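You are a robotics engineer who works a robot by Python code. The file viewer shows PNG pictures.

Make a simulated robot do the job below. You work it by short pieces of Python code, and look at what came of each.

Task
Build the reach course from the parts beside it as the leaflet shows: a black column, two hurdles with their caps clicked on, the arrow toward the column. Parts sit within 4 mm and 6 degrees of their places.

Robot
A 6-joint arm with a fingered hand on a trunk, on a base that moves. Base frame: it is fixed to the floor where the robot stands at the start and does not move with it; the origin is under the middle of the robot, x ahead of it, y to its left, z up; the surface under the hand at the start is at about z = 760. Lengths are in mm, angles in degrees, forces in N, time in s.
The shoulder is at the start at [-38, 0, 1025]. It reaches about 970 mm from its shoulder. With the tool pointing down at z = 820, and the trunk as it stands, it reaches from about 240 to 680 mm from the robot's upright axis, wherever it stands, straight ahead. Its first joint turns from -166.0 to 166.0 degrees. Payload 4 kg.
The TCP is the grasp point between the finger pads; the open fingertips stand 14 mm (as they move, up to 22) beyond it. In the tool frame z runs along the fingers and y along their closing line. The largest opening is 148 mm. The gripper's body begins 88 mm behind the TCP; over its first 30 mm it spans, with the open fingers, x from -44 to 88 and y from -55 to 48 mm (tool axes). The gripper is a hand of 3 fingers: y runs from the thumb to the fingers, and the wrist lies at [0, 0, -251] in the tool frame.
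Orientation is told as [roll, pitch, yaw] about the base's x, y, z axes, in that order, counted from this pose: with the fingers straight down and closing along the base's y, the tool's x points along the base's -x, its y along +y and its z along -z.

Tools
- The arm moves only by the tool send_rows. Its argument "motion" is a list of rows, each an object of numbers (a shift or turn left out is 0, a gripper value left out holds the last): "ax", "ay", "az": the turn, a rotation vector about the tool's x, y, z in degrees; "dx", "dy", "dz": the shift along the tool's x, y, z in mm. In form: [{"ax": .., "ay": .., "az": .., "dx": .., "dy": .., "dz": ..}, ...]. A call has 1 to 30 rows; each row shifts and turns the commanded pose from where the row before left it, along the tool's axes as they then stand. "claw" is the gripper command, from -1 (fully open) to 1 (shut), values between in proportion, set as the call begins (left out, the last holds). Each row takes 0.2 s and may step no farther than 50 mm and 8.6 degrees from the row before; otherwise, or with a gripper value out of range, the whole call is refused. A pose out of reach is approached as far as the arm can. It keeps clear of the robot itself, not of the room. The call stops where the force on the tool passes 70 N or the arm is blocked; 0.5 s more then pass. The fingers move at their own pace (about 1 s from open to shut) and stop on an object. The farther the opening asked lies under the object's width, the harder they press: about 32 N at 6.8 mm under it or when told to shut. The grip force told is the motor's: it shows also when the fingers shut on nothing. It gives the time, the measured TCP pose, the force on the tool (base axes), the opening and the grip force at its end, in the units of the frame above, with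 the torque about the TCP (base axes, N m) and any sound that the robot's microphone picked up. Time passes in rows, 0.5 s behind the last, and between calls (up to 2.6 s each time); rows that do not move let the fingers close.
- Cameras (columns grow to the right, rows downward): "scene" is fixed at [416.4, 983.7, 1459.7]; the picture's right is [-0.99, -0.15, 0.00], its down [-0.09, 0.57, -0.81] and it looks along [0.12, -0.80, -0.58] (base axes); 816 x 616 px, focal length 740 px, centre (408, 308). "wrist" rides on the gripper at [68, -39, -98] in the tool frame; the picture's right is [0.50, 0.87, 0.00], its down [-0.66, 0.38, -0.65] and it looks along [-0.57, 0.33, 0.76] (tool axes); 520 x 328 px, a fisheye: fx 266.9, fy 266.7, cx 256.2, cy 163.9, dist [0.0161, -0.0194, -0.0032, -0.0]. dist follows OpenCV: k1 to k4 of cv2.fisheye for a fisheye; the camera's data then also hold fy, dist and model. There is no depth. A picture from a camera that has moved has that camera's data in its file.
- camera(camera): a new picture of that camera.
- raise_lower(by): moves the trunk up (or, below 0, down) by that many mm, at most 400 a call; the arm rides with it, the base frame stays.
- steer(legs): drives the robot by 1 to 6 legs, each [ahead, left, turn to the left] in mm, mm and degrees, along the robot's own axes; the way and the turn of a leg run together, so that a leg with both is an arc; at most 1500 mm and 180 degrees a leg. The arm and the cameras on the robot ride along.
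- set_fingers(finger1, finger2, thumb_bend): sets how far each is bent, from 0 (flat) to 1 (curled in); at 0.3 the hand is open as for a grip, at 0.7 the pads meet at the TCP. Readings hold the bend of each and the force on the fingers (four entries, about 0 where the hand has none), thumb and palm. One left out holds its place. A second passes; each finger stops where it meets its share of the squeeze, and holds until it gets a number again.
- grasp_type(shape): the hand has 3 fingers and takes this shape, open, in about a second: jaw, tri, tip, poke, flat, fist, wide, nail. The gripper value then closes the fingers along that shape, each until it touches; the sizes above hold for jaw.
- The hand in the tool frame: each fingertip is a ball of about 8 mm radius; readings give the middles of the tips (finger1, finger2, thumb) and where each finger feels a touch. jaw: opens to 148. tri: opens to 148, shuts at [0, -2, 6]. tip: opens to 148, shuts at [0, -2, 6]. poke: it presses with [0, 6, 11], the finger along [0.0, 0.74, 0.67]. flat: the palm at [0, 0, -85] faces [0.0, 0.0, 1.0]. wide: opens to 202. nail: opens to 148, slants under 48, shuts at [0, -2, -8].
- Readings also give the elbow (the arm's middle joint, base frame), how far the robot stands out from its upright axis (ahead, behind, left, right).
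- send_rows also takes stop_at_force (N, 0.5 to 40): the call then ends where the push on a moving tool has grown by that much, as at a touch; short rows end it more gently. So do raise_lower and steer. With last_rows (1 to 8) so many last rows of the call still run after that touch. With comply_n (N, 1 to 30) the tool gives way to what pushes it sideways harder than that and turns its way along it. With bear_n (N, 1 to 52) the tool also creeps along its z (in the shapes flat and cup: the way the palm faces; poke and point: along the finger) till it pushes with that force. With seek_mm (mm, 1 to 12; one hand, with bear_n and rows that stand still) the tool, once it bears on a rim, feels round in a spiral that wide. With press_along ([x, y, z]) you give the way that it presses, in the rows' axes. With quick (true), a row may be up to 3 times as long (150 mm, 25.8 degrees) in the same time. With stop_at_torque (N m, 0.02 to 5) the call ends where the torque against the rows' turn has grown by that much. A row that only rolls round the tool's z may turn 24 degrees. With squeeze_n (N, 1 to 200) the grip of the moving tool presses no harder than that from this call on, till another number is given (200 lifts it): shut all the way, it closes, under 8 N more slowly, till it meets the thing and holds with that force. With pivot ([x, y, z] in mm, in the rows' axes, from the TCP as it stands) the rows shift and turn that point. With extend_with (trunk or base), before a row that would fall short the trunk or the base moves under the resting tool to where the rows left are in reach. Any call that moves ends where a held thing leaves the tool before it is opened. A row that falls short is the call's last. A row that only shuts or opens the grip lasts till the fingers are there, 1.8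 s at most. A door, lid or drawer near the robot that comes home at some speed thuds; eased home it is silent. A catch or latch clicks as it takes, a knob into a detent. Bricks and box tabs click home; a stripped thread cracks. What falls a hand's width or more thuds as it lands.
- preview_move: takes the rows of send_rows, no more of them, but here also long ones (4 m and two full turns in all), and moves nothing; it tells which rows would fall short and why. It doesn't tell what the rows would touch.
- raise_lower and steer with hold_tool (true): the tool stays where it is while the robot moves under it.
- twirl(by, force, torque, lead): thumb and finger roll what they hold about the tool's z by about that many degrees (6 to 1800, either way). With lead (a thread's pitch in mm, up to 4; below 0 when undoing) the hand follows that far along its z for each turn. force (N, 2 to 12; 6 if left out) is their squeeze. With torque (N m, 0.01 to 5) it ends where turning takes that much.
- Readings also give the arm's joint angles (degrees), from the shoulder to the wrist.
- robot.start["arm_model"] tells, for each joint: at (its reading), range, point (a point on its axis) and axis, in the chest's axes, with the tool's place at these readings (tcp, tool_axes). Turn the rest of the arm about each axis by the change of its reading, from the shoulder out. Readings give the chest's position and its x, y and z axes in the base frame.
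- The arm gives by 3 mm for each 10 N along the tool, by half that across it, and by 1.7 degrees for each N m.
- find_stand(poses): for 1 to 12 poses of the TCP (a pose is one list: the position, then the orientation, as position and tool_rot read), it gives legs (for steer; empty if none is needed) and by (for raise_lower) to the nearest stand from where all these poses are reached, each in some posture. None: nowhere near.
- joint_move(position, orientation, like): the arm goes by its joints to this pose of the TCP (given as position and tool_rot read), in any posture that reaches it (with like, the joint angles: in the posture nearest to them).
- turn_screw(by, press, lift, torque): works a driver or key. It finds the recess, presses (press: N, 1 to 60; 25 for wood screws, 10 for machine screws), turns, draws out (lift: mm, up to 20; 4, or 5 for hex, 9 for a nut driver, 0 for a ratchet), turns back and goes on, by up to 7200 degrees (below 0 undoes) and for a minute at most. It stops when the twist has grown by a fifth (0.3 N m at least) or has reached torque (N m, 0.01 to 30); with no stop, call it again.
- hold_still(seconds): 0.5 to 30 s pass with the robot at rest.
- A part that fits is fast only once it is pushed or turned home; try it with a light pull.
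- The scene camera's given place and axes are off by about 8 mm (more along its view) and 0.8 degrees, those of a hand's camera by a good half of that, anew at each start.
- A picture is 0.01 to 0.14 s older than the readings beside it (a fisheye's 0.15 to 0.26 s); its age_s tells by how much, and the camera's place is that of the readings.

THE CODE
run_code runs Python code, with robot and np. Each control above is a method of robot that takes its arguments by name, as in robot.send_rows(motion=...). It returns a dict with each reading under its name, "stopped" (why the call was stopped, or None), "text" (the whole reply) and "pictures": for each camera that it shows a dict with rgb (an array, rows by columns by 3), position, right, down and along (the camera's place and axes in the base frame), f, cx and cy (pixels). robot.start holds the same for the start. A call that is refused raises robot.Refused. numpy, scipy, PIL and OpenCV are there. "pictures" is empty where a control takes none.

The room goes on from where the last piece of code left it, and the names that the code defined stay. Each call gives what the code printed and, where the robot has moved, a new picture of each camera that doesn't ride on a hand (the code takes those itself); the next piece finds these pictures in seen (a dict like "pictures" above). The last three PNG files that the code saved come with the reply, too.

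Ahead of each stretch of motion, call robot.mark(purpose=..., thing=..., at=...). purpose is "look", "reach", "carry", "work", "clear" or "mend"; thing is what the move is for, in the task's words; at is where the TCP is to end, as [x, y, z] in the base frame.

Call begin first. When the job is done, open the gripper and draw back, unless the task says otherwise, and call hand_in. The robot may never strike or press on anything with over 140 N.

Request:
begin()

```text
The code runs in /workdir/runs/start0.
t: 0.0
position: [189.1, -359.6, 1022.6]
tool_rot: [-0.1, 0.0, 0.0]
contact_force: [-0.4, 0.6, 0.7]
ft_torque: [0.01, -0.02, 0.03]
grip_width: 147.7
finger_force: 0.0
shape: jaw
bend: [0.3, 0.3, 0.3]
finger forces: [0.0, 0.0, 0.1, 0.1, 0.0, 0.1]
fingertips: [[71.4, 41.2, 5.9], [-71.3, 40.5, 6.4], [0.2, -81.7, 6.0]]
joint angles: [63.9, 3.7, 0.0, 106.5, 10.7, 65.3, -158.0]
elbow: [55.9, -58.4, 1384.2]
trunk travel left (down, up): [-175.0, 142.0]
robot x, y, heading: [2.3, 1.2, 0.1]
stands out: [271.0, 313.0, 356.0, 450.0]
chest position: [-68.2, 0.2, 1030.1]
chest axes: [[0.9823, 0.0, -0.1875], [0.0, 1.0, 0.0], [0.1875, 0.0, 0.9823]]
at 0 s; pictures: scene
```

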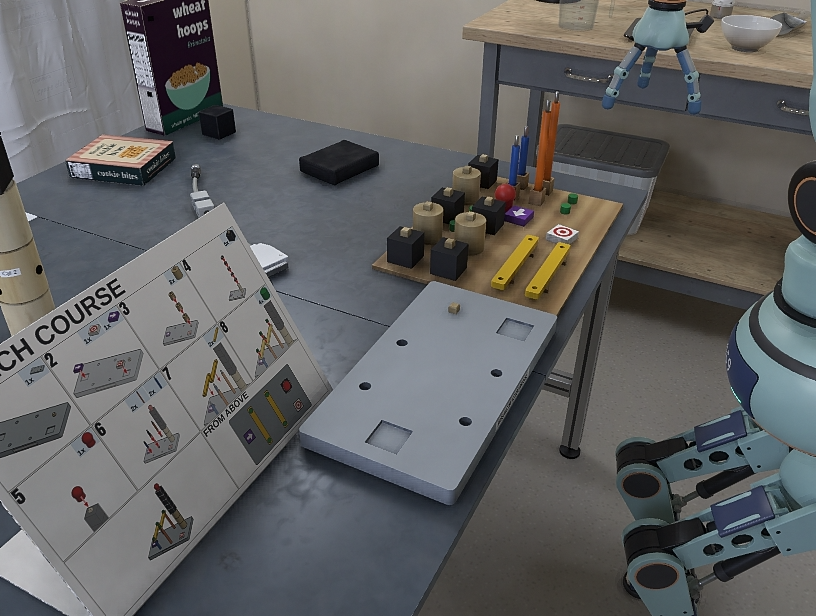

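```python
from PIL import Image
import json
print(robot.start.keys())
print(robot.start['text'] if 'text' in robot.start else '')
print(json.dumps(robot.start['arm_model'],default=str))
sc=robot.camera(camera='scene')
print(sc.keys())
p=sc['pictures']['scene']
print({k:v for k,v in p.items() if k!='rgb'})
im=Image.fromarray(p['rgb'])
im.crop((0,190,350,616)).resize((1400,1704),Image.LANCZOS).save('leaf.png')
im.crop((360,80,640,330)).resize((1400,1250),Image.LANCZOS).save('parts.png')
w=robot.camera(camera='wrist')
pw=w['pictures']['wrist']
print({k:v for k,v in pw.items() if k!='rgb'})
Image.fromarray(pw['rgb']).resize((1560,984),Image.LANCZOS).save('w.png')
```

```text
dict_keys(['stopped', 'text', 't', 'position', 'tool_rot', 'contact_force', 'ft_torque', 'grip_width', 'finger_force', 'shape', 'bend', 'finger forces', 'fingertips', 'joint angles', 'elbow', 'trunk travel left (down, up)', 'robot x, y, heading', 'stands out', 'chest position', 'chest axes', 'pictures', 'arm_model'])
t: 0.0
position: [189.1, -359.6, 1022.6]
tool_rot: [-0.1, 0.0, 0.0]
contact_force: [-0.4, 0.6, 0.7]
ft_torque: [0.01, -0.02, 0.03]
grip_width: 147.7
finger_force: 0.0
shape: jaw
bend: [0.3, 0.3, 0.3]
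finger forces: [0.0, 0.0, 0.1, 0.1, 0.0, 0.1]
fingertips: [[71.4, 41.2, 5.9], [-71.3, 40.5, 6.4], [0.2, -81.7, 6.0]]
joint angles: [63.9, 3.7, 0.0, 106.5, 10.7, 65.3, -158.0]
elbow: [55.9, -58.4, 1384.2]
trunk travel left (down, up): [-175.0, 142.0]
robot x, y, heading: [2.3, 1.2, 0.1]
stands out: [271.0, 313.0, 356.0, 450.0]
chest position: [-68.2, 0.2, 1030.1]
chest axes: [[0.9823, 0.0, -0.1875], [0.0, 1.0, 0.0], [0.1875, 0.0, 0.9823]]
{"at": [63.93, 3.73, 0.0, 106.55, 10.69, 65.3, -158.03], "range": [[-164.0, 164.0], [-84.0, 118.0], [0.0, 0.0], [2.0, 147.0], [-164.0, 164.0], [-115.0, 115.0], [-172.0, 172.0]], "point": [[30.0, 0.0, -167.5], [30.0, 0.0, 0.0], [33.2, -6.6, 112.1], [57.4, -56.0, 371.1], [108.8, -161.0, 368.5], [205.6, -359.0, 287.0], [218.8, -359.0, 218.2]], "axis": [[0.0, 0.0, -1.0], [0.8983, 0.4394, 0.0], [0.0, 0.0, 0.0], [0.8983, 0.4394, 0.0], [0.4122, -0.8426, -0.3466], [0.9109, 0.3741, 0.174], [0.1876, 0.0, -0.9822]], "slides": [false, false, false, false, false, false, false], "tcp": [252.7, -359.0, 40.8], "tool_axes": [[-0.9822, 0.0, -0.1876], [0.0, 1.0, 0.0], [0.1876, 0.0, -0.9822]]}
dict_keys(['stopped', 'text', 'taken', 'pictures'])
{'position': array([ 416.4,  983.7, 1459.7]), 'right': array([-0.9886, -0.1508,  0.    ]), 'down': array([-0.0877,  0.575 , -0.8135]), 'along': array([ 0.1227, -0.8042, -0.5816]), 'f': 740.5, 'cx': 408.0, 'cy': 308.0, 'age_s': 0.082}
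{'position': array([ 120.3, -398.3, 1120.7]), 'right': array([-4.993e-01,  8.664e-01,  2.000e-04]), 'down': array([0.6557, 0.3777, 0.6538]), 'along': array([ 0.5664,  0.3266, -0.7567]), 'f': 266.9, 'cx': 256.2, 'cy': 163.9, 'fy': 266.7, 'dist': array([ 0.0161, -0.0194, -0.0032, -0.    ]), 'model': 'fisheye', 'age_s': 0.204}
at 0 s; pictures: leaf.png, parts.png, w.png
```

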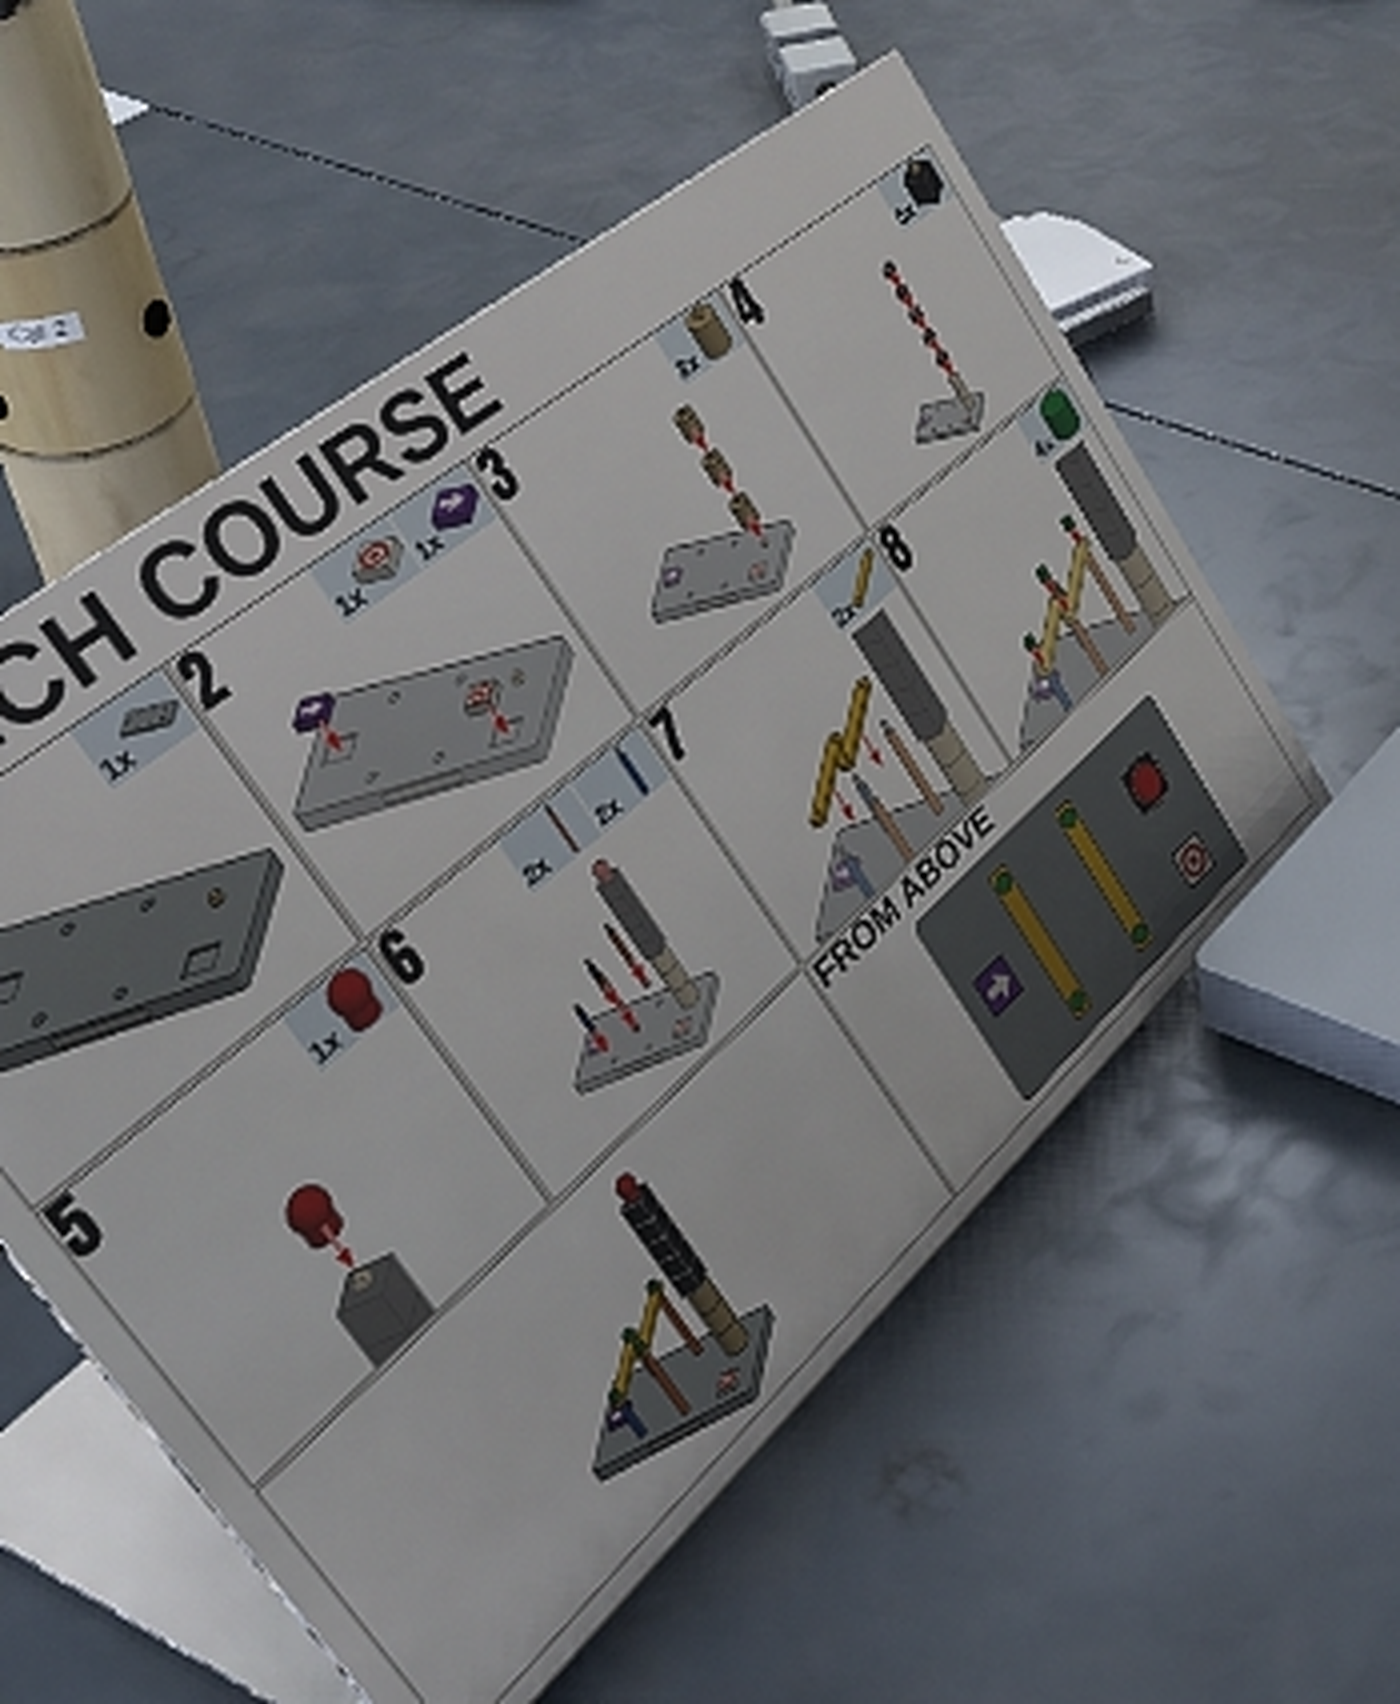

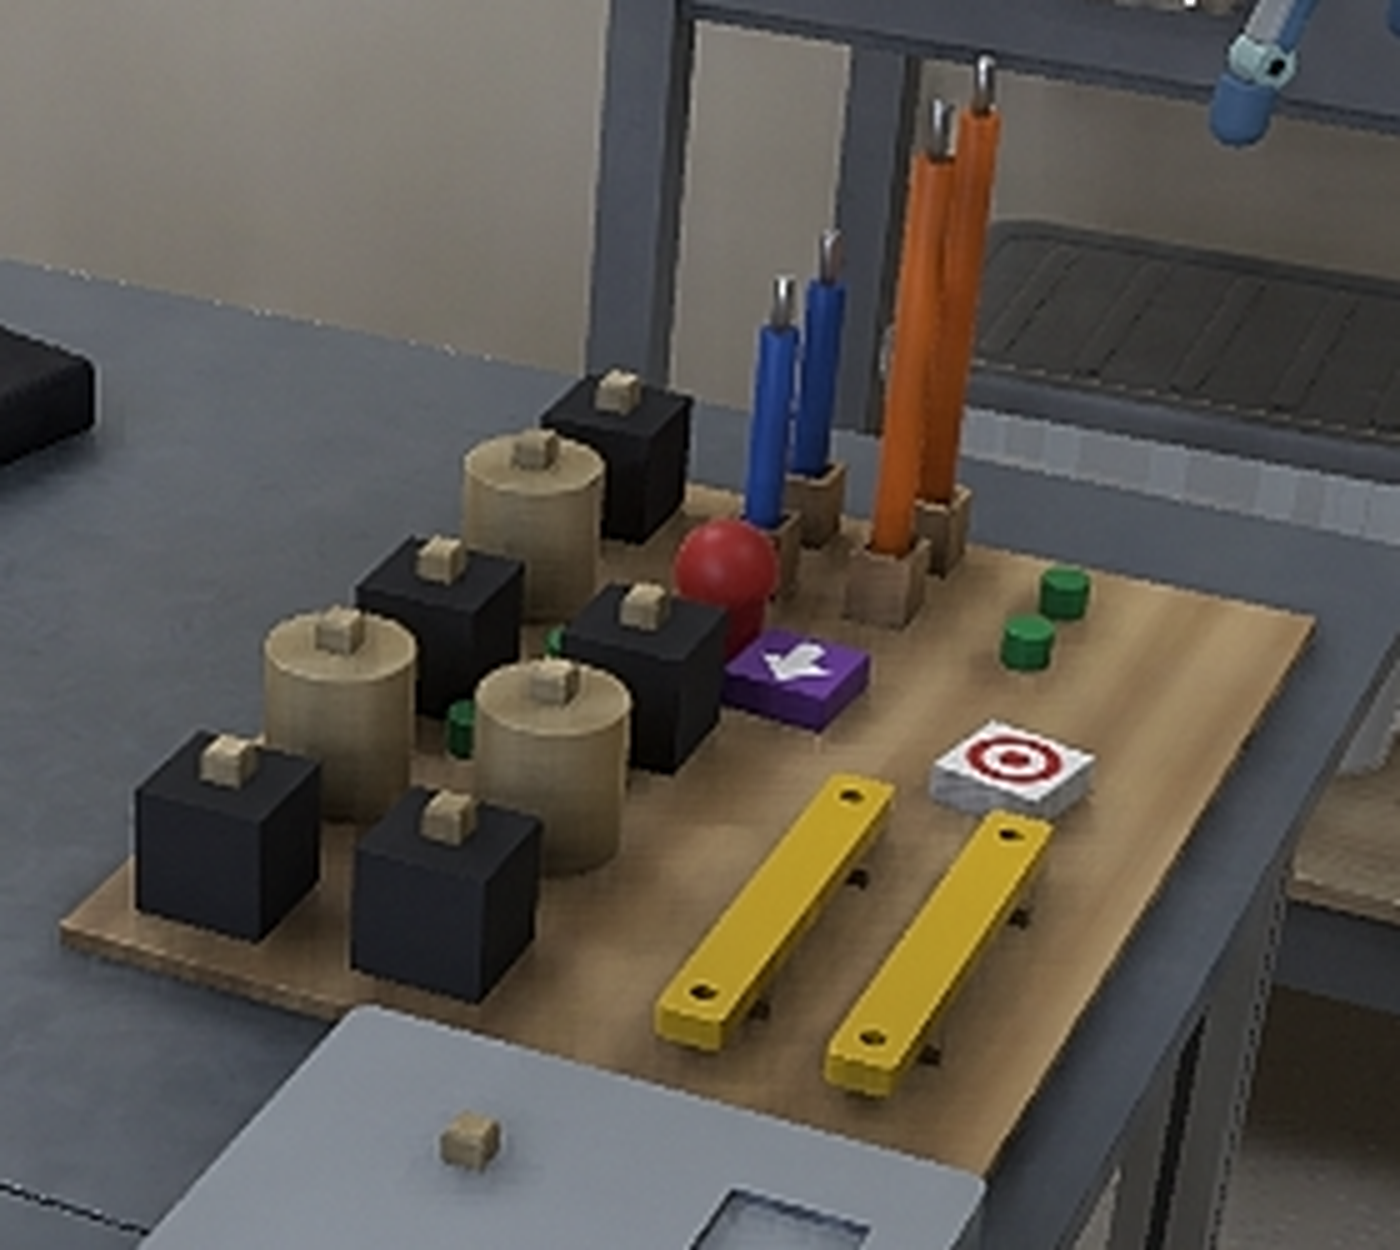

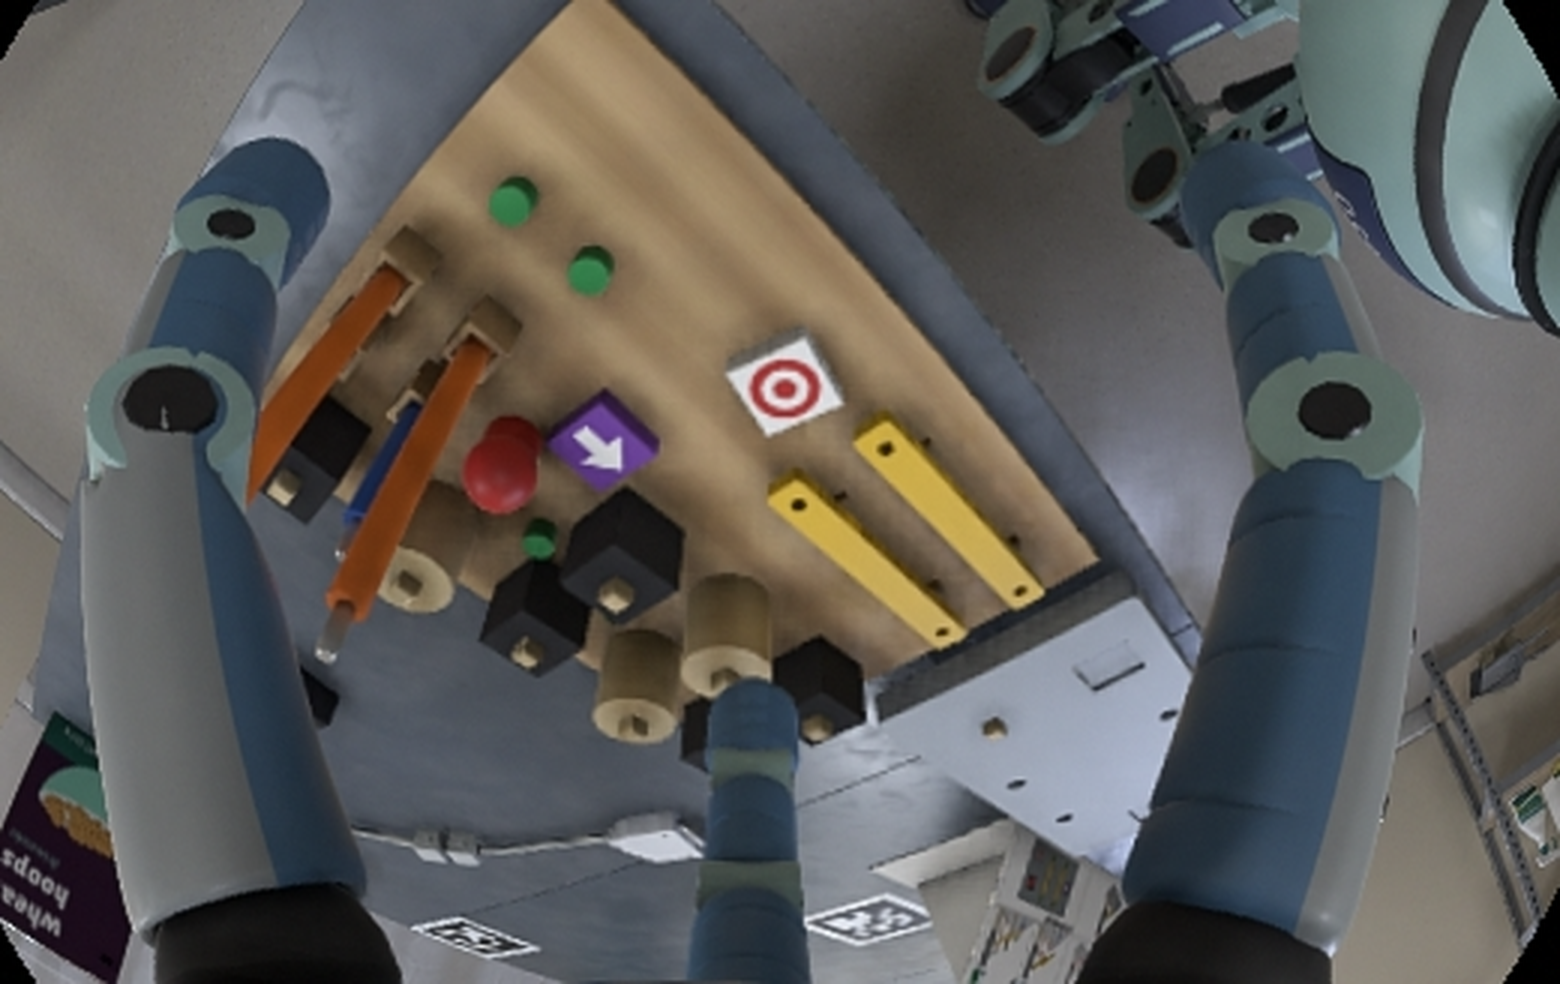

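```python
import cv2, time
def grab(cam,n=8):
    acc=None
    for i in range(n):
        p=robot.camera(camera=cam)['pictures'][cam]
        a=p['rgb'].astype(np.float32)
        acc=a if acc is None else acc+a
    q=dict(p); q['rgb']=(acc/n)
    return q
t0=time.time()
S0=grab('scene',16); W0=grab('wrist',8)
print(time.time()-t0)
def save(a,name,scale=1,box=None,gamma=1.0):
    a=np.asarray(a,dtype=np.float32)
    if box: a=a[box[1]:box[3],box[0]:box[2]]
    if scale!=1: a=cv2.resize(a,None,fx=scale,fy=scale,interpolation=cv2.INTER_CUBIC)
    a=255*(np.clip(a,0,255)/255)**gamma
    Image.fromarray(np.clip(a,0,255).astype(np.uint8)).save(name)
# leaflet corners: guess by panel grid
src=np.float32([[43,355.5],[232.5,226.5],[329,390],[64,562]])
# panel coordinates: top left of panel2, top right of panel 4, bottom right, left of the panel 5 bottom
dst=np.float32([[400,100],[1600,100],[1600,1150],[0,800]])
H=cv2.getPerspectiveTransform(src,dst)
out=cv2.warpPerspective(S0['rgb'],H,(1700,1250),flags=cv2.INTER_CUBIC)
save(out*1.6,'leaf.png')
save(S0['rgb'],'plate.png',5,(290,270,570,520))
```

```text
11.087374448776245
at 0 s; pictures: leaf.png, plate.png
```

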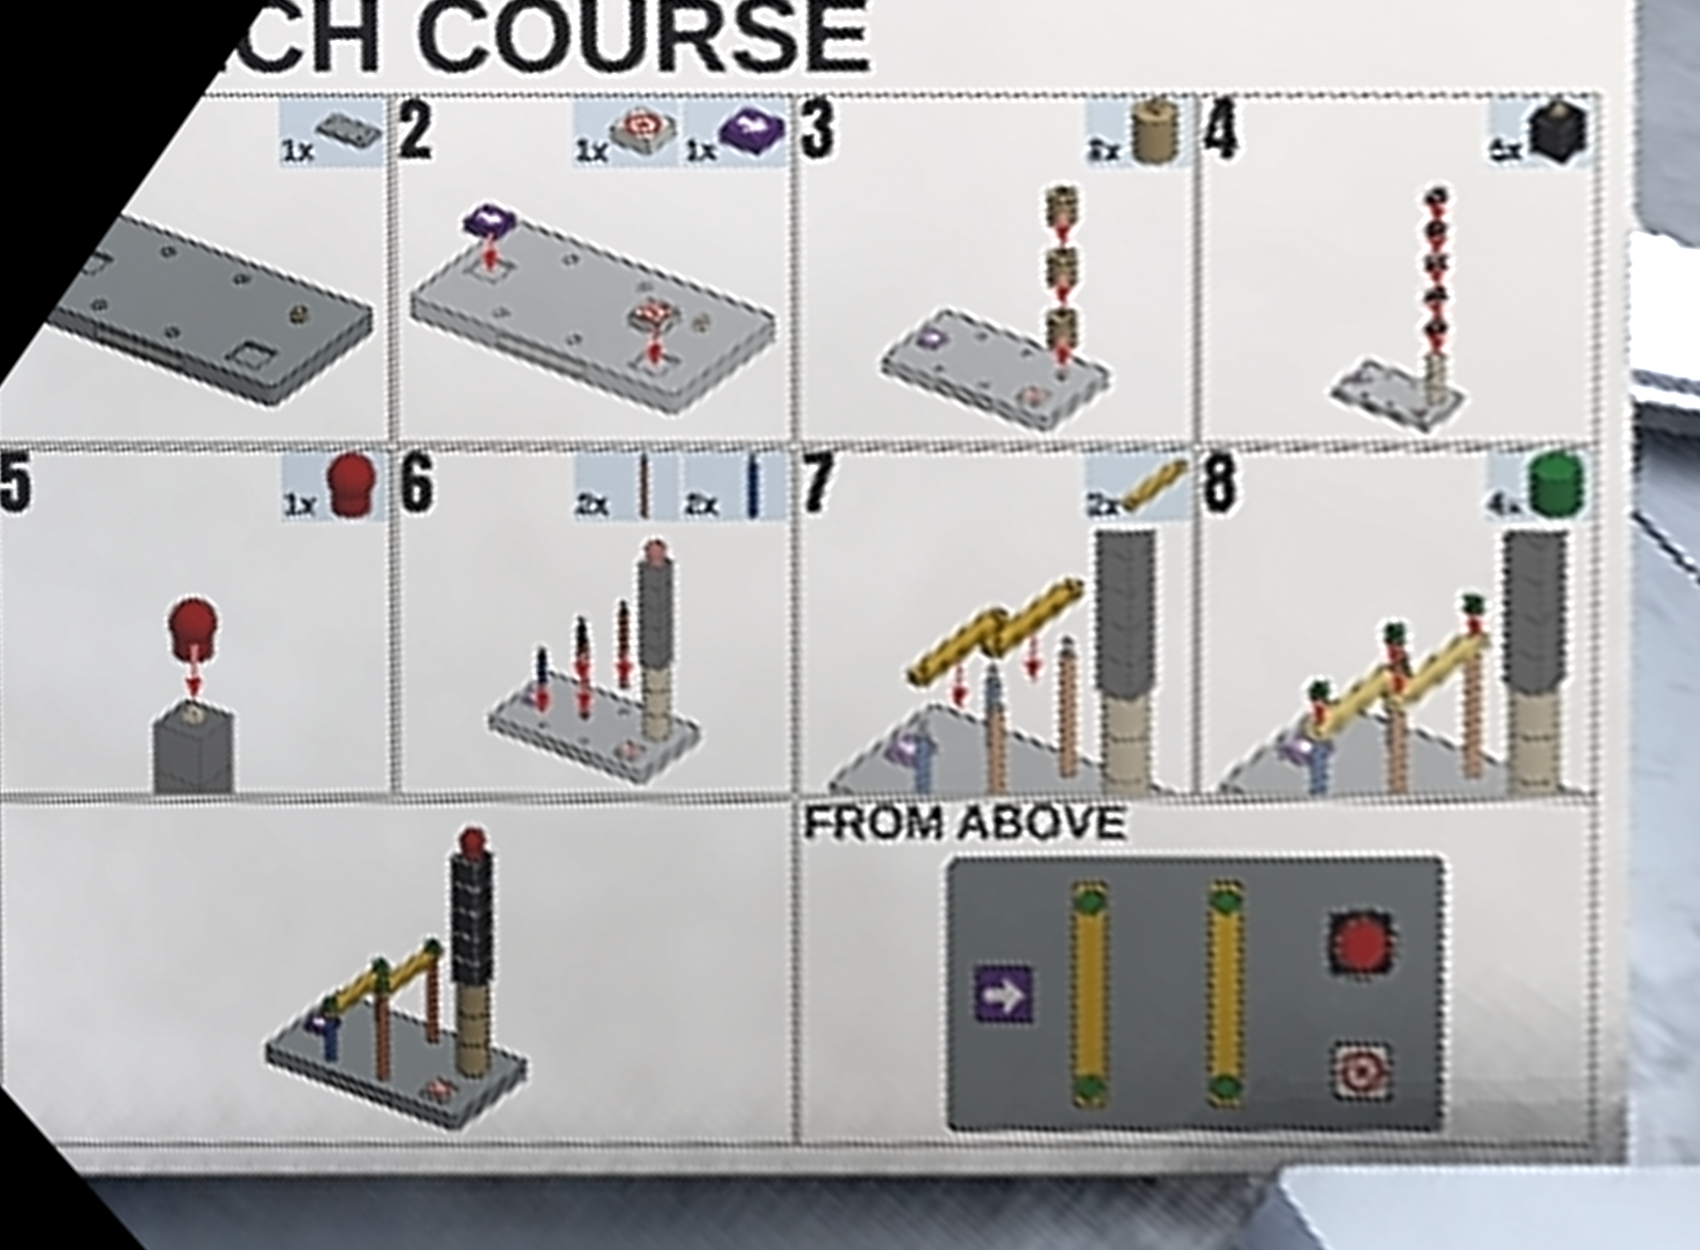

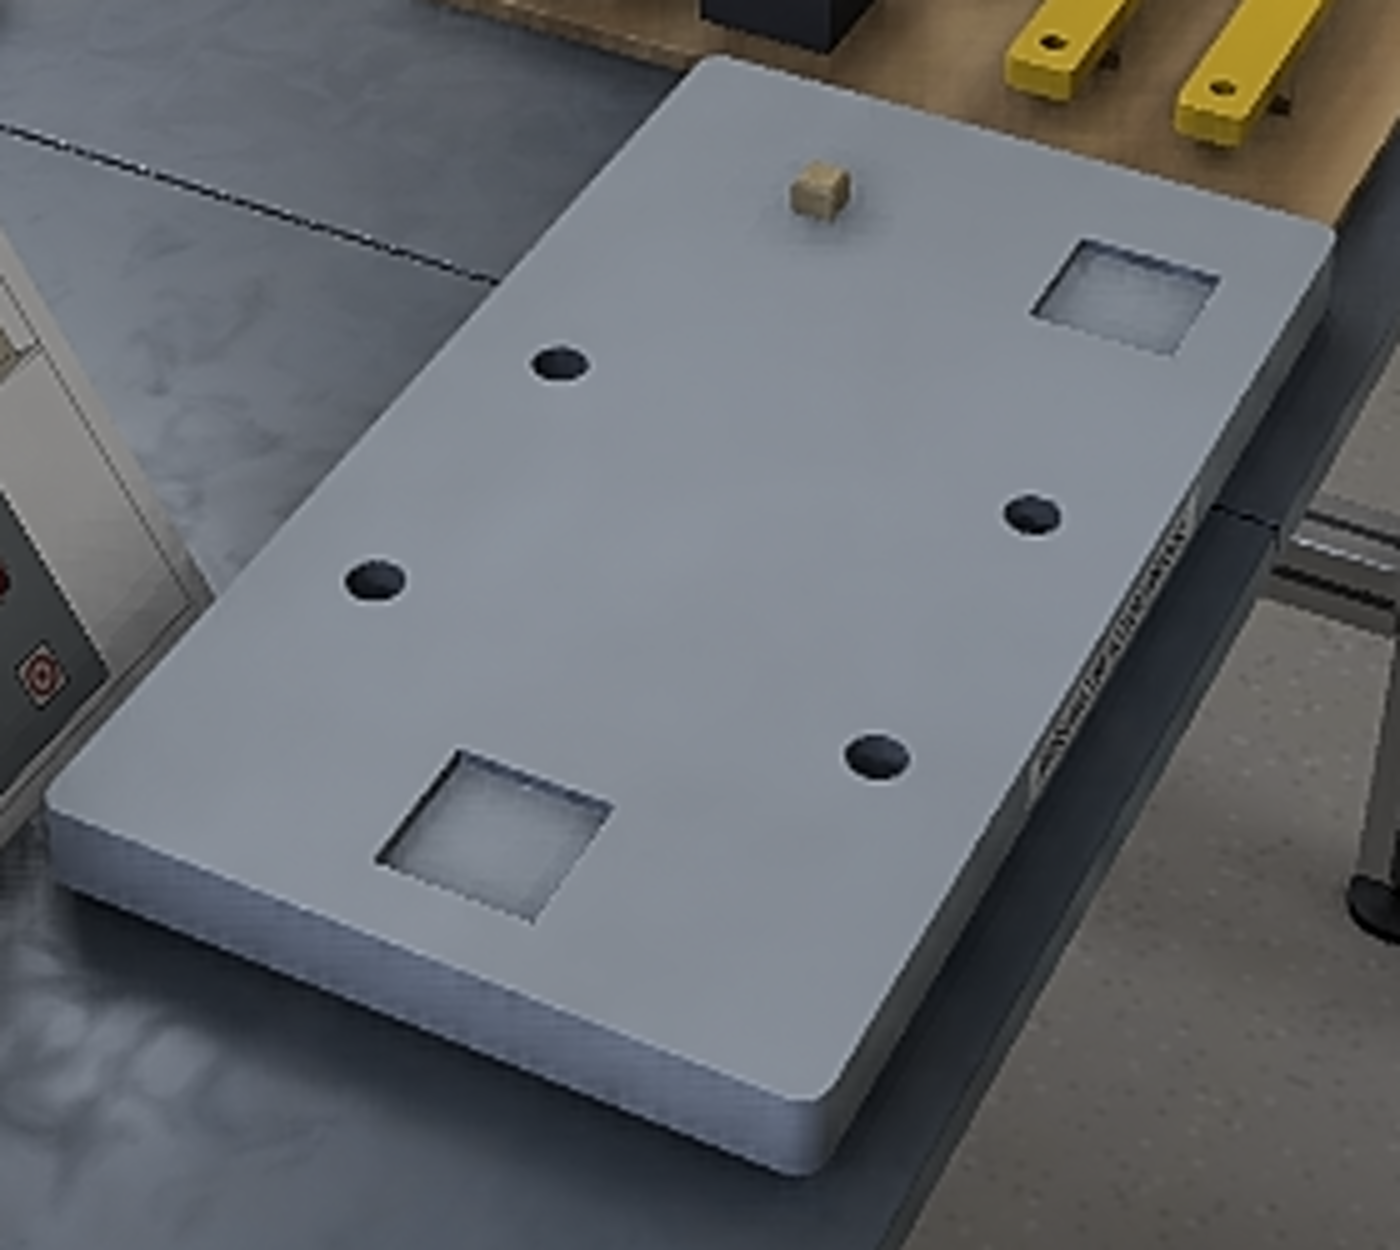

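```python
from scipy.spatial.transform import Rotation as Rot
from scipy.optimize import least_squares
np.set_printoptions(precision=2,suppress=True,linewidth=160)
def camR(p): 
    M=np.array([p['right'],p['down'],p['along']]).T
    u,s,vt=np.linalg.svd(M); return u@vt
def proj(p,X):
    X=np.atleast_2d(np.asarray(X,float)); c=(X-p['position'])@camR(p)
    if p.get('model')=='fisheye':
        r=np.hypot(c[:,0],c[:,1]); th=np.arctan2(r,c[:,2]); k=p['dist']
        td=th*(1+k[0]*th**2+k[1]*th**4+k[2]*th**6+k[3]*th**8)
        s=td/np.maximum(r,1e-9)
        return np.c_[p['cx']+p['f']*c[:,0]*s,p['cy']+p['fy']*c[:,1]*s]
    return np.c_[p['cx']+p['f']*c[:,0]/c[:,2],p['cy']+p['f']*c[:,1]/c[:,2]]
def ray(p,uv):
    uv=np.atleast_2d(np.asarray(uv,float))
    if p.get('model')=='fisheye':
        x=(uv[:,0]-p['cx'])/p['f']; y=(uv[:,1]-p['cy'])/p['fy']; td=np.hypot(x,y); th=td.copy(); k=p['dist']
        for i in range(20):
            th=th-(th*(1+k[0]*th**2+k[1]*th**4+k[2]*th**6)-td)/(1+3*k[0]*th**2+5*k[1]*th**4+7*k[2]*th**6)
        s=np.sin(th)/np.maximum(td,1e-9); c=np.c_[x*s,y*s,np.cos(th)]
    else:
        c=np.c_[(uv[:,0]-p['cx'])/p['f'],(uv[:,1]-p['cy'])/p['f'],np.ones(len(uv))]; c/=np.linalg.norm(c,axis=1)[:,None]
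    return c@camR(p).T
def onz(p,uv,z):
    d=ray(p,uv); t=(z-p['position'][2])/d[:,2]; return p['position']+d*t[:,None]
def tri(obs):
    A=np.zeros((3,3)); b=np.zeros(3)
    for p,uv in obs:
        d=ray(p,uv)[0]; M=np.eye(3)-np.outer(d,d); A+=M; b+=M@p['position']
    X=np.linalg.solve(A,b)
    return X,[np.linalg.norm(np.cross(ray(p,uv)[0],X-p['position'])) for p,uv in obs]
def zp(x,y,x0,y0,s): return ((x+0.5)/s-0.5+x0,(y+0.5)/s-0.5+y0)
sp=lambda x,y: zp(x,y,360,80,5); spl=lambda x,y: zp(x,y,290,270,5); wp=lambda x,y: zp(x,y,0,0,3)
pairs={'target':(sp(1014,759),wp(785,389)),'arrow':(sp(797,663),wp(601,447)),'cap1':(sp(1065,579),wp(511,205)),'cap2':(sp(1028,629),wp(589,274)),
'barAh1':(sp(851,795),wp(798,504)),'barAh2':(sp(704,991),wp(942,632)),'barBh1':(sp(1010,834),wp(885,448)),'barBh2':(sp(873,1037),wp(1020,591)),
'ball':(sp(726,569),wp(500,477)),'or1top':(sp(940,103),wp(326,654)),'cubeMid':(sp(645,594),wp(614,600)),'cubeBack':(sp(441,546),wp(524,657)),'cubeFar':(sp(619,380),wp(281,491)),
'cylFar':(sp(537,438),wp(405,587)),'cylBack':(sp(340,618),wp(632,729)),'stud':(spl(821,176),wp(993,729)),'hole1':(spl(560,363),wp(1016,784)),'hole2':(spl(375,581),wp(1064,818)),'hole3':(spl(1032,514),wp(1169,714)),
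'pocketc1':(spl(1083,240),wp(1074,670)),'pocketc2':(spl(1221,276),wp(1124,641)),'boardc':(sp(1315,619),wp(590,-8))}
for k,(a,b) in pairs.items():
    X,e=tri([(S0,a),(W0,b)]); print(k,X,np.round(e,1))
save(W0['rgb'],'w.png',5,(70,40,400,270))
```

```text
target [ 315.7  -272.91  763.59] [4.1 4.1]
arrow [ 399.87 -343.18  762.38] [5.6 5.6]
cap1 [ 290.92 -441.31  756.7 ] [4. 4.]
cap2 [ 307.18 -391.27  758.07] [3.9 3.9]
barAh1 [ 376.89 -227.52  769.43] [4.8 4.8]
barAh2 [424.61 -81.3  773.3 ] [5.5 5.5]
barBh1 [ 318.68 -206.84  768.98] [3.8 3.8]
barBh2 [367.   -60.08 773.2 ] [4.5 4.5]
ball [ 432.08 -388.94  780.45] [7.4 7.4]
or1top [ 365.   -426.96  966.47] [8.7 8.7]
cubeMid [ 460.8  -301.57  810.88] [6.9 6.9]
cubeBack [ 542.4  -331.96  811.6 ] [7.9 7.9]
cubeFar [ 484.39 -507.89  808.28] [8. 8.]
cylFar [ 511.6  -418.64  818.56] [6.3 6.3]
cylBack [ 570.18 -243.95  821.62] [6.3 6.3]
stud [492.92  25.64 784.56] [4.9 4.9]
hole1 [562.33 122.1  777.75] [6.6 6.6]
hole2 [597.65 227.23 778.67] [6.8 6.8]
hole3 [418.03 174.05 778.23] [4.6 4.6]
pocketc1 [409.93  38.31 777.36] [5.2 5.2]
pocketc2 [367.03  50.46 776.59] [5. 5.]
boardc [ 184.64 -452.9   738.87] [2.4 2.4]
at 0 s; pictures: w.png
```

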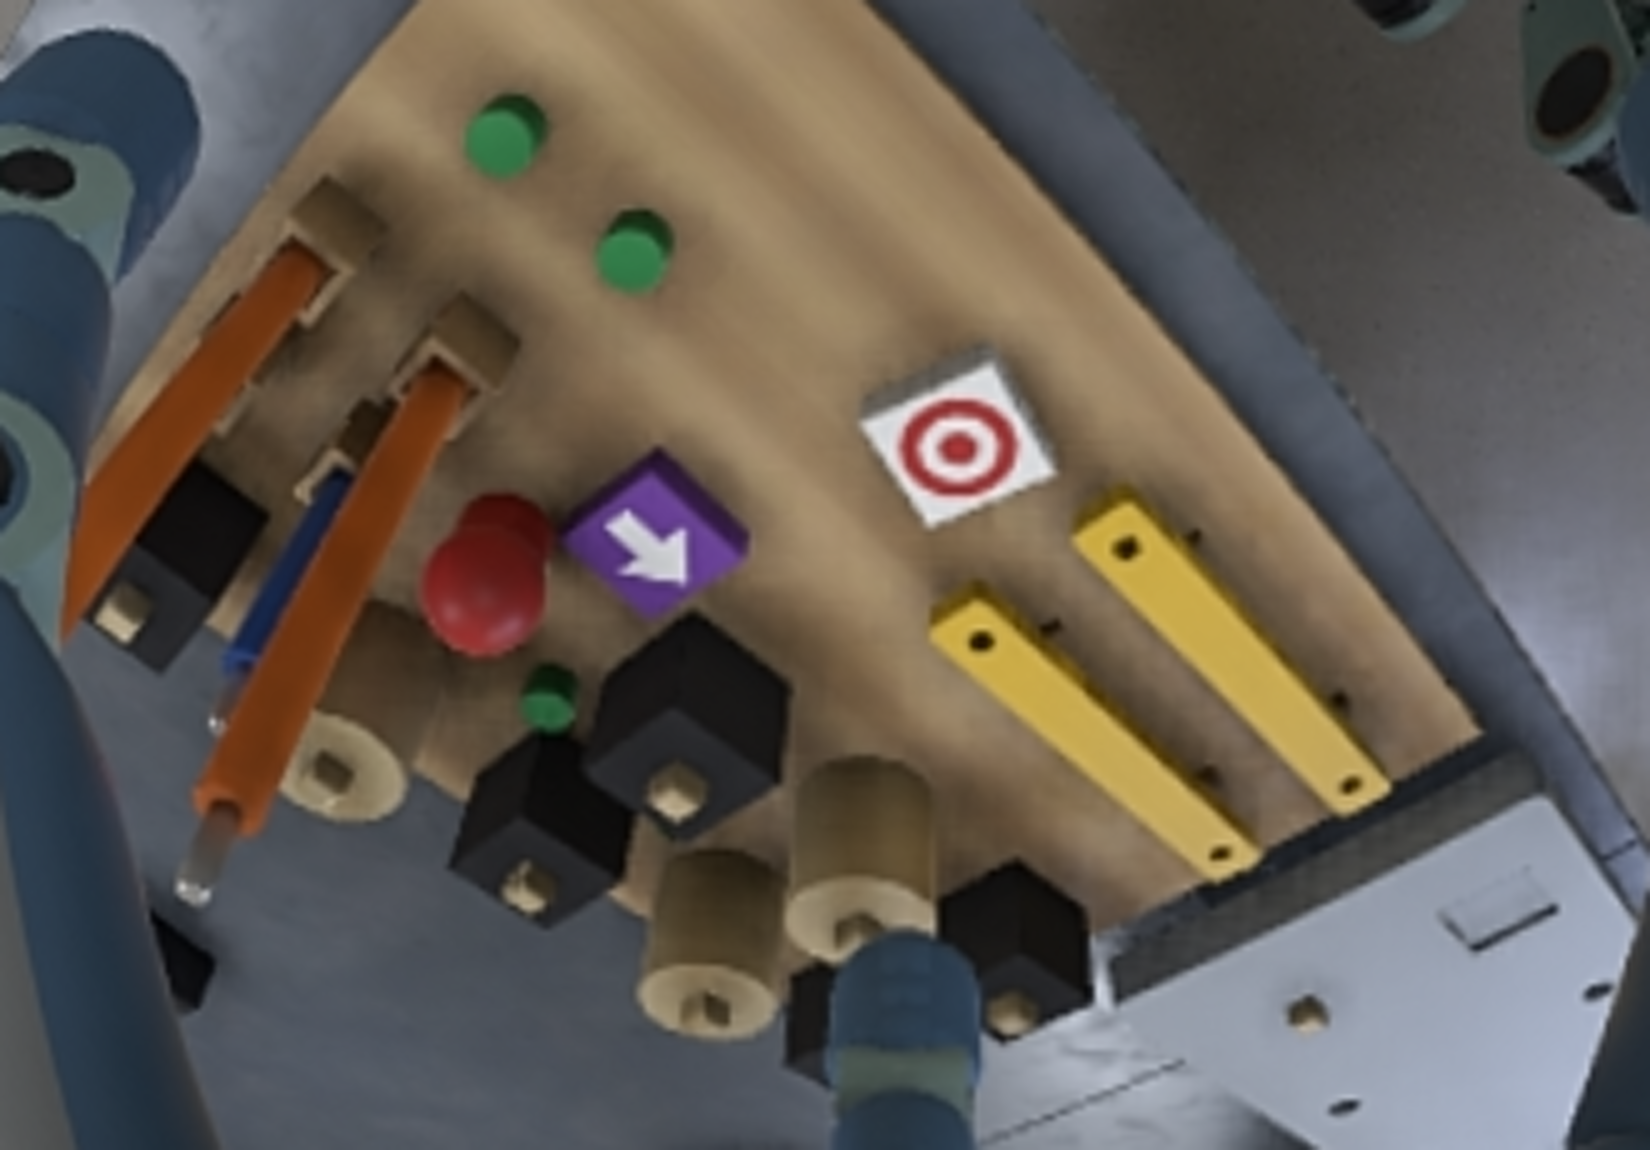

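```python
lib = r'''
import numpy as np, cv2, copy
from scipy.spatial.transform import Rotation as Rot
from scipy.optimize import least_squares
from scipy.ndimage import map_coordinates, gaussian_filter
def Rz(d):
    a=np.radians(d); return np.array([[np.cos(a),-np.sin(a),0],[np.sin(a),np.cos(a),0],[0,0,1.]])
D0=np.diag([-1.,1,-1])
def toolR(rpy): return Rot.from_euler('xyz',rpy,degrees=True).as_matrix()@D0
def toRPY(R): return Rot.from_matrix(R@D0).as_euler('xyz',degrees=True)
def rv(d): return Rot.from_rotvec(np.radians(d)).as_matrix()
# ---- primitives in the object's frame; each gives edge samples (P,T) and solids
def seg(a,b,n,m=0.12):
    a=np.asarray(a,float);b=np.asarray(b,float);t=np.linspace(m,1-m,n)[:,None]
    return a+(b-a)*t,np.tile((b-a)/np.linalg.norm(b-a),(n,1))
def cat(L): return np.vstack([l[0] for l in L]),np.vstack([l[1] for l in L])
def rect(cx,cy,z,sx,sy,n,m=0.12):
    c=[(cx-sx/2,cy-sy/2,z),(cx+sx/2,cy-sy/2,z),(cx+sx/2,cy+sy/2,z),(cx-sx/2,cy+sy/2,z)]
    return cat([seg(c[i],c[(i+1)%4],n,m) for i in range(4)])
def verts(cx,cy,z0,z1,sx,sy,n,m=0.2):
    return cat([seg((cx+i*sx/2,cy+j*sy/2,z0),(cx+i*sx/2,cy+j*sy/2,z1),n,m) for i in(-1,1) for j in(-1,1)])
def circ(cx,cy,z,r,n):
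    a=np.arange(n)*2*np.pi/n
    return np.c_[cx+r*np.cos(a),cy+r*np.sin(a),np.full(n,z,float)],np.c_[-np.sin(a),np.cos(a),np.zeros(n)]
def sil(cx,cy,z0,z1,r,c,n,m=0.1):
    d=c[:2]-[cx,cy]; L=np.linalg.norm(d); a=np.arctan2(d[1],d[0]); b=np.arccos(min(r/L,0.999))
    return cat([seg((cx+r*np.cos(a+s*b),cy+r*np.sin(a+s*b),z0),(cx+r*np.cos(a+s*b),cy+r*np.sin(a+s*b),z1),n,m) for s in(-1,1)])
def sph(o,r,c,n):
    o=np.asarray(o,float); d=c-o; L=np.linalg.norm(d); d=d/L; u=np.cross(d,[0,0,1.]); u/=np.linalg.norm(u); v=np.cross(d,u)
    a=np.arange(n)*2*np.pi/n; rr=r*np.sqrt(1-(r/L)**2)
    return o+d*r*r/L+rr*(np.outer(np.cos(a),u)+np.outer(np.sin(a),v)),np.outer(-np.sin(a),u)+np.outer(np.cos(a),v)
def sdf(s,X):
    k=s[0]
    if k=='box':
        _,cx,cy,z0,z1,sx,sy=s; q=np.abs(X-[cx,cy,(z0+z1)/2])-[sx/2,sy/2,(z1-z0)/2]
        return np.linalg.norm(np.maximum(q,0),axis=-1)+np.minimum(q.max(-1),0)
    if k=='cyl':
        _,cx,cy,z0,z1,r=s; q=np.stack([np.hypot(X[...,0]-cx,X[...,1]-cy)-r,np.abs(X[...,2]-(z0+z1)/2)-(z1-z0)/2],-1)
        return np.linalg.norm(np.maximum(q,0),axis=-1)+np.minimum(q.max(-1),0)
    if k=='sph': return np.linalg.norm(X-s[1],axis=-1)-s[2]
    if k=='caps':
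        a,b,r=np.asarray(s[1]),np.asarray(s[2]),s[3]; t=np.clip((X-a)@(b-a)/((b-a)@(b-a)),0,1)
        return np.linalg.norm(X-a-t[...,None]*(b-a),axis=-1)-r
def hits(s,c,P,e=0.25):
    d=P-c; k=s[0]
    with np.errstate(divide='ignore',invalid='ignore'):
        if k=='box':
            _,cx,cy,z0,z1,sx,sy=s; lo=np.array([cx-sx/2+e,cy-sy/2+e,z0+e]); hi=np.array([cx+sx/2-e,cy+sy/2-e,z1-e])
            a=(lo-c)/d;b=(hi-c)/d; t0=np.minimum(a,b).max(1); t1=np.maximum(a,b).min(1)
        elif k=='cyl':
            _,cx,cy,z0,z1,r=s; o=c[:2]-[cx,cy]; A=(d[:,:2]**2).sum(1); B=d[:,:2]@o; C=o@o-(r-e)**2; D=np.sqrt(B*B-A*C)
            a=(z0+e-c[2])/d[:,2]; b=(z1-e-c[2])/d[:,2]; t0=np.maximum((-B-D)/A,np.minimum(a,b)); t1=np.minimum((-B+D)/A,np.maximum(a,b))
        elif k=='sph':
            o=c-s[1]; A=(d**2).sum(1); B=d@o; C=o@o-(s[2]-e)**2; D=np.sqrt(B*B-A*C); t0=(-B-D)/A; t1=(-B+D)/A
        return (t0<t1)&(t0<1)&(t1>0)
'''
open('lib.py','w').write(lib); exec(lib)
wq=lambda x,y: zp(x,y,70,40,5)
for nm,c in {'target':[(862,425),(995,362),(1057,474),(930,528)],'arrow':[(563,545),(660,470),(748,555),(651,621),(617,522),(690,583)]}.items():
    X=onz(W0,[wq(*a) for a in c],772); print(nm,X[:4].mean(0))
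    for i in range(4):
        d=X[(i+1)%4]-X[i]; print(np.linalg.norm(d).round(1),np.degrees(np.arctan2(d[1],d[0])).round(1))
    if len(c)>4: d=X[5]-X[4]; print('arrow dir',np.degrees(np.arctan2(d[1],d[0])))
# manual two view adjustment
def corr(p,c):
    q=dict(p); R=camR(p); q['position']=p['position']+R@c[:3]; R=R@rv(c[3:6]); q['right'],q['down'],q['along']=R.T; return q
names=[k for k in pairs if k not in('boardc',)]
X0=np.array([tri([(S0,pairs[k][0]),(W0,pairs[k][1])])[0] for k in names])
def res(x):
    s=corr(S0,x[:6]); w=corr(W0,x[6:12]); X=x[12:].reshape(-1,3); Z=dict(zip(names,X[:,2]))
    r=[((proj(s,X)-[pairs[k][0] for k in names])/0.5).ravel(),((proj(w,X)-[pairs[k][1] for k in names])/0.6).ravel(),x[:3]/[5,5,8],x[3:6]/0.5,x[6:9]/3,x[9:12]/0.3]
    for g in (['target','arrow'],['cap1','cap2'],['barAh1','barAh2','barBh1','barBh2'],['cubeMid','cubeBack','cubeFar'],['cylFar','cylBack'],['hole1','hole2','hole3','pocketc1','pocketc2']):
        z=np.array([Z[k] for k in g]); r.append((z-z.mean())/0.2)
    return np.concatenate(r)
o=least_squares(res,np.r_[np.zeros(12),X0.ravel()],loss='soft_l1')
print(o.x[:12],o.cost)
for k,X in zip(names,o.x[12:].reshape(-1,3)): print(k,X)
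cs0=o.x[:6].copy(); cw0=o.x[6:12].copy()
```

```text
target [ 315.22 -275.79  772.  ]
46.2 149.0
45.7 57.0
45.7 -31.9
45.0 -122.3
arrow [ 400.12 -344.41  772.  ]
48.0 158.5
43.1 66.3
47.1 -22.0
42.7 -112.5
arrow dir 69.62915386041463
[-2.39 -2.41  0.05  0.62  0.27 -0.11  0.73 -0.87  0.12 -0.03  0.13 -0.45] 7.9439536612426895
target [ 309.87 -278.53  779.21]
arrow [ 392.82 -345.42  779.18]
cap1 [ 285.28 -439.6   777.55]
cap2 [ 301.18 -392.01  777.54]
barAh1 [ 370.42 -233.69  783.71]
barAh2 [418.19 -89.89 783.73]
barBh1 [ 312.79 -214.45  783.69]
barBh2 [360.99 -70.11 783.72]
ball [ 424.79 -389.55  796.83]
or1top [ 359.01 -426.71  979.13]
cubeMid [ 453.62 -304.55  824.84]
cubeBack [ 535.05 -333.39  824.86]
cubeFar [ 476.81 -504.53  824.87]
cylFar [ 504.22 -417.89  833.61]
cylBack [ 563.37 -246.89  833.62]
stud [487.05  17.25 793.73]
hole1 [555.9  114.63 785.39]
hole2 [591.2  220.23 785.39]
hole3 [412.45 163.47 785.38]
pocketc1 [403.75  27.6  785.42]
pocketc2 [360.91  39.51 785.39]
at 0 s; pictures: none, as the robot has not moved
```

```python
lib2 = r'''
ST={'r':robot.start,'log':[]}
def upd(r):
    ST['r']=r; ST['log'].append({k:v for k,v in r.items() if k not in('pictures',)}); return r
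def cur():
    r=ST['r']; return np.array(r['position'],float),toolR(r['tool_rot'])
def show(r=None,full=False):
    r=r or ST['r']
    if full: print(r['text']); return
    print('t',r['t'],'pos',r['position'],'rot',r['tool_rot'],'F',r['contact_force'],'T',r['ft_torque'],'w',r['grip_width'],'ff',r['finger_force'],'stop',r['stopped'])
    print('   tips',r['fingertips'],'bend',r['bend'],'fforces',r['finger forces'],'J',r['joint angles'])
    known=('t:','position','tool_rot','contact_force','ft_torque','grip_width','finger_force','shape','bend','finger forces','fingertips','joint angles','elbow','trunk travel','robot x','stands out','chest')
    ex=[l for l in r['text'].split('\n') if l.strip() and not l.startswith(known)]
    if ex: print('   +',' | '.join(ex))
def claw(w): return float(np.clip(1-2*w/148.,-1,1))
def rows_from(poses,p0,R0):
    rows=[]
    for p,R in poses:
        d=R0.T@(p-p0); a=np.degrees(Rot.from_matrix(R0.T@R).as_rotvec())
        rows.append(dict(dx=float(d[0]),dy=float(d[1]),dz=float(d[2]),ax=float(a[0]),ay=float(a[1]),az=float(a[2]))); p0,R0=p,R
    return rows
def unwrap_yaw(y,j7=None):
    # continuous yaw of the present pose, from the joint readings
    r=ST['r']; J=r['joint angles']; est=-J[0]-J[6]-94
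    return y+360*np.round((est-y)/360)
def curv():
    r=ST['r']; v=np.r_[r['position'],r['tool_rot']].astype(float); v[5]=unwrap_yaw(v[5]); return v
def plan(wps,v=40.,w=8.0,blend=30.,start=None,acc=0.4,end=0.12):
    """wps: [x,y,z,yaw] or [x,y,z,roll,pitch,yaw]; rounded corners, eased ends"""
    s=curv() if start is None else np.array(start,float)
    W=[s]+[np.array(a,float) if len(a)==6 else np.array([a[0],a[1],a[2],0,0,a[3]],float) for a in wps]
    ln=lambda d: np.maximum(np.linalg.norm(d[...,:3],axis=-1)/v,np.linalg.norm(d[...,3:],axis=-1)/w)
    pts=[W[0]]
    for i in range(1,len(W)-1):
        a,b=W[i-1]-W[i],W[i+1]-W[i]; bl=blend[i-1] if np.ndim(blend) else blend
        fa=min(0.5,bl/max(np.linalg.norm(a[:3]),1e-6)); fb=min(0.5,bl/max(np.linalg.norm(b[:3]),1e-6))
        A,B=W[i]+a*fa,W[i]+b*fb
        for t in np.linspace(0,1,15): pts.append((1-t)**2*A+2*t*(1-t)*W[i]+t*t*B)
    pts.append(W[-1]); pts=np.array(pts)
    L=np.r_[0,np.cumsum(ln(np.diff(pts,axis=0))+1e-9)]
    n=1
    while True:
        k=np.arange(n); sp=np.minimum(1,np.minimum(acc*(k+1)*0.9,end+acc*(n-1-k)*0.8))
        if sp.sum()>=L[-1]: break
        n+=1
    S=np.cumsum(sp)/sp.sum()*L[-1]
    Q=np.array([np.interp(S,L,pts[:,j]) for j in range(6)]).T
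    return rows_from([(q[:3],toolR(q[3:])) for q in Q],s[:3],toolR(s[3:])),Q
def go(wps,width=None,v=40.,w=8.0,blend=30.,start=None,acc=0.4,end=0.12,quiet=False,**kw):
    rows,Q=plan(wps,v,w,blend,start,acc,end)
    if width is not None: kw['claw']=claw(width)
    while rows:
        r=upd(robot.send_rows(motion=rows[:30],**kw)); rows=rows[30:]
        if r['stopped']: break
    ST['cmd']=Q[-1].copy()
    if not quiet: show(r); print('   err',curv()-Q[-1],'rows',len(Q))
    return r
def prev(wps,start=None):
    rows,Q=plan(wps,v=150,w=28,start=start,acc=1,end=1)
    print(robot.preview_move(motion=rows)['text'])
'''
open('lib2.py','w').write(lib2); exec(lib2)
print(curv())
prev([[310,-280,850,-32.5],[310,-280,775,-32.5],[310,-280,860,-32.5],[375,55,860,-18.6],[375,55,790,-18.6]])
prev([[393,-345,860,-21],[393,-345,775,-21],[393,-345,860,-21],[540,300,860,-199],[540,300,790,-199]])
prev([[563,-247,900,-21],[563,-247,800,-21],[563,-247,1250,-21],[487,17,1250,-18.6],[487,17,1180,-18.6]])
prev([[591,220,1000,-18.6],[591,220,820,-18.6]])
save(S0['rgb'],'hand.png',8,(590,0,720,125))
```

```text
[ 189.1 -359.6 1022.6   -0.1    0.     0. ]
every row is in reach
fingertips at the last pose, as now bent (base frame): [[320.0, 117.0, 785.0], [455.0, 72.0, 785.0], [348.0, -22.0, 785.0]]
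every row is in reach
fingertips at the last pose, as now bent (base frame): [[593.0, 239.0, 786.0], [459.0, 285.0, 786.0], [566.0, 378.0, 786.0]]
would fall short: row 6, 7, 8 (row 6: the arm is stretched; short by 57.0 mm and 0.0 degrees; another posture of the arm reaches the last pose; with extend_with the robot looks for a place from which the rows are in reach)
fingertips at the last pose, as now bent (base frame): [[432.0, 79.0, 1175.0], [566.0, 34.0, 1175.0], [460.0, -60.0, 1175.0]]
every row is in reach
fingertips at the last pose, as now bent (base frame): [[536.0, 282.0, 816.0], [671.0, 237.0, 816.0], [564.0, 143.0, 815.0]]
at 0 s; pictures: scene, hand.png
```

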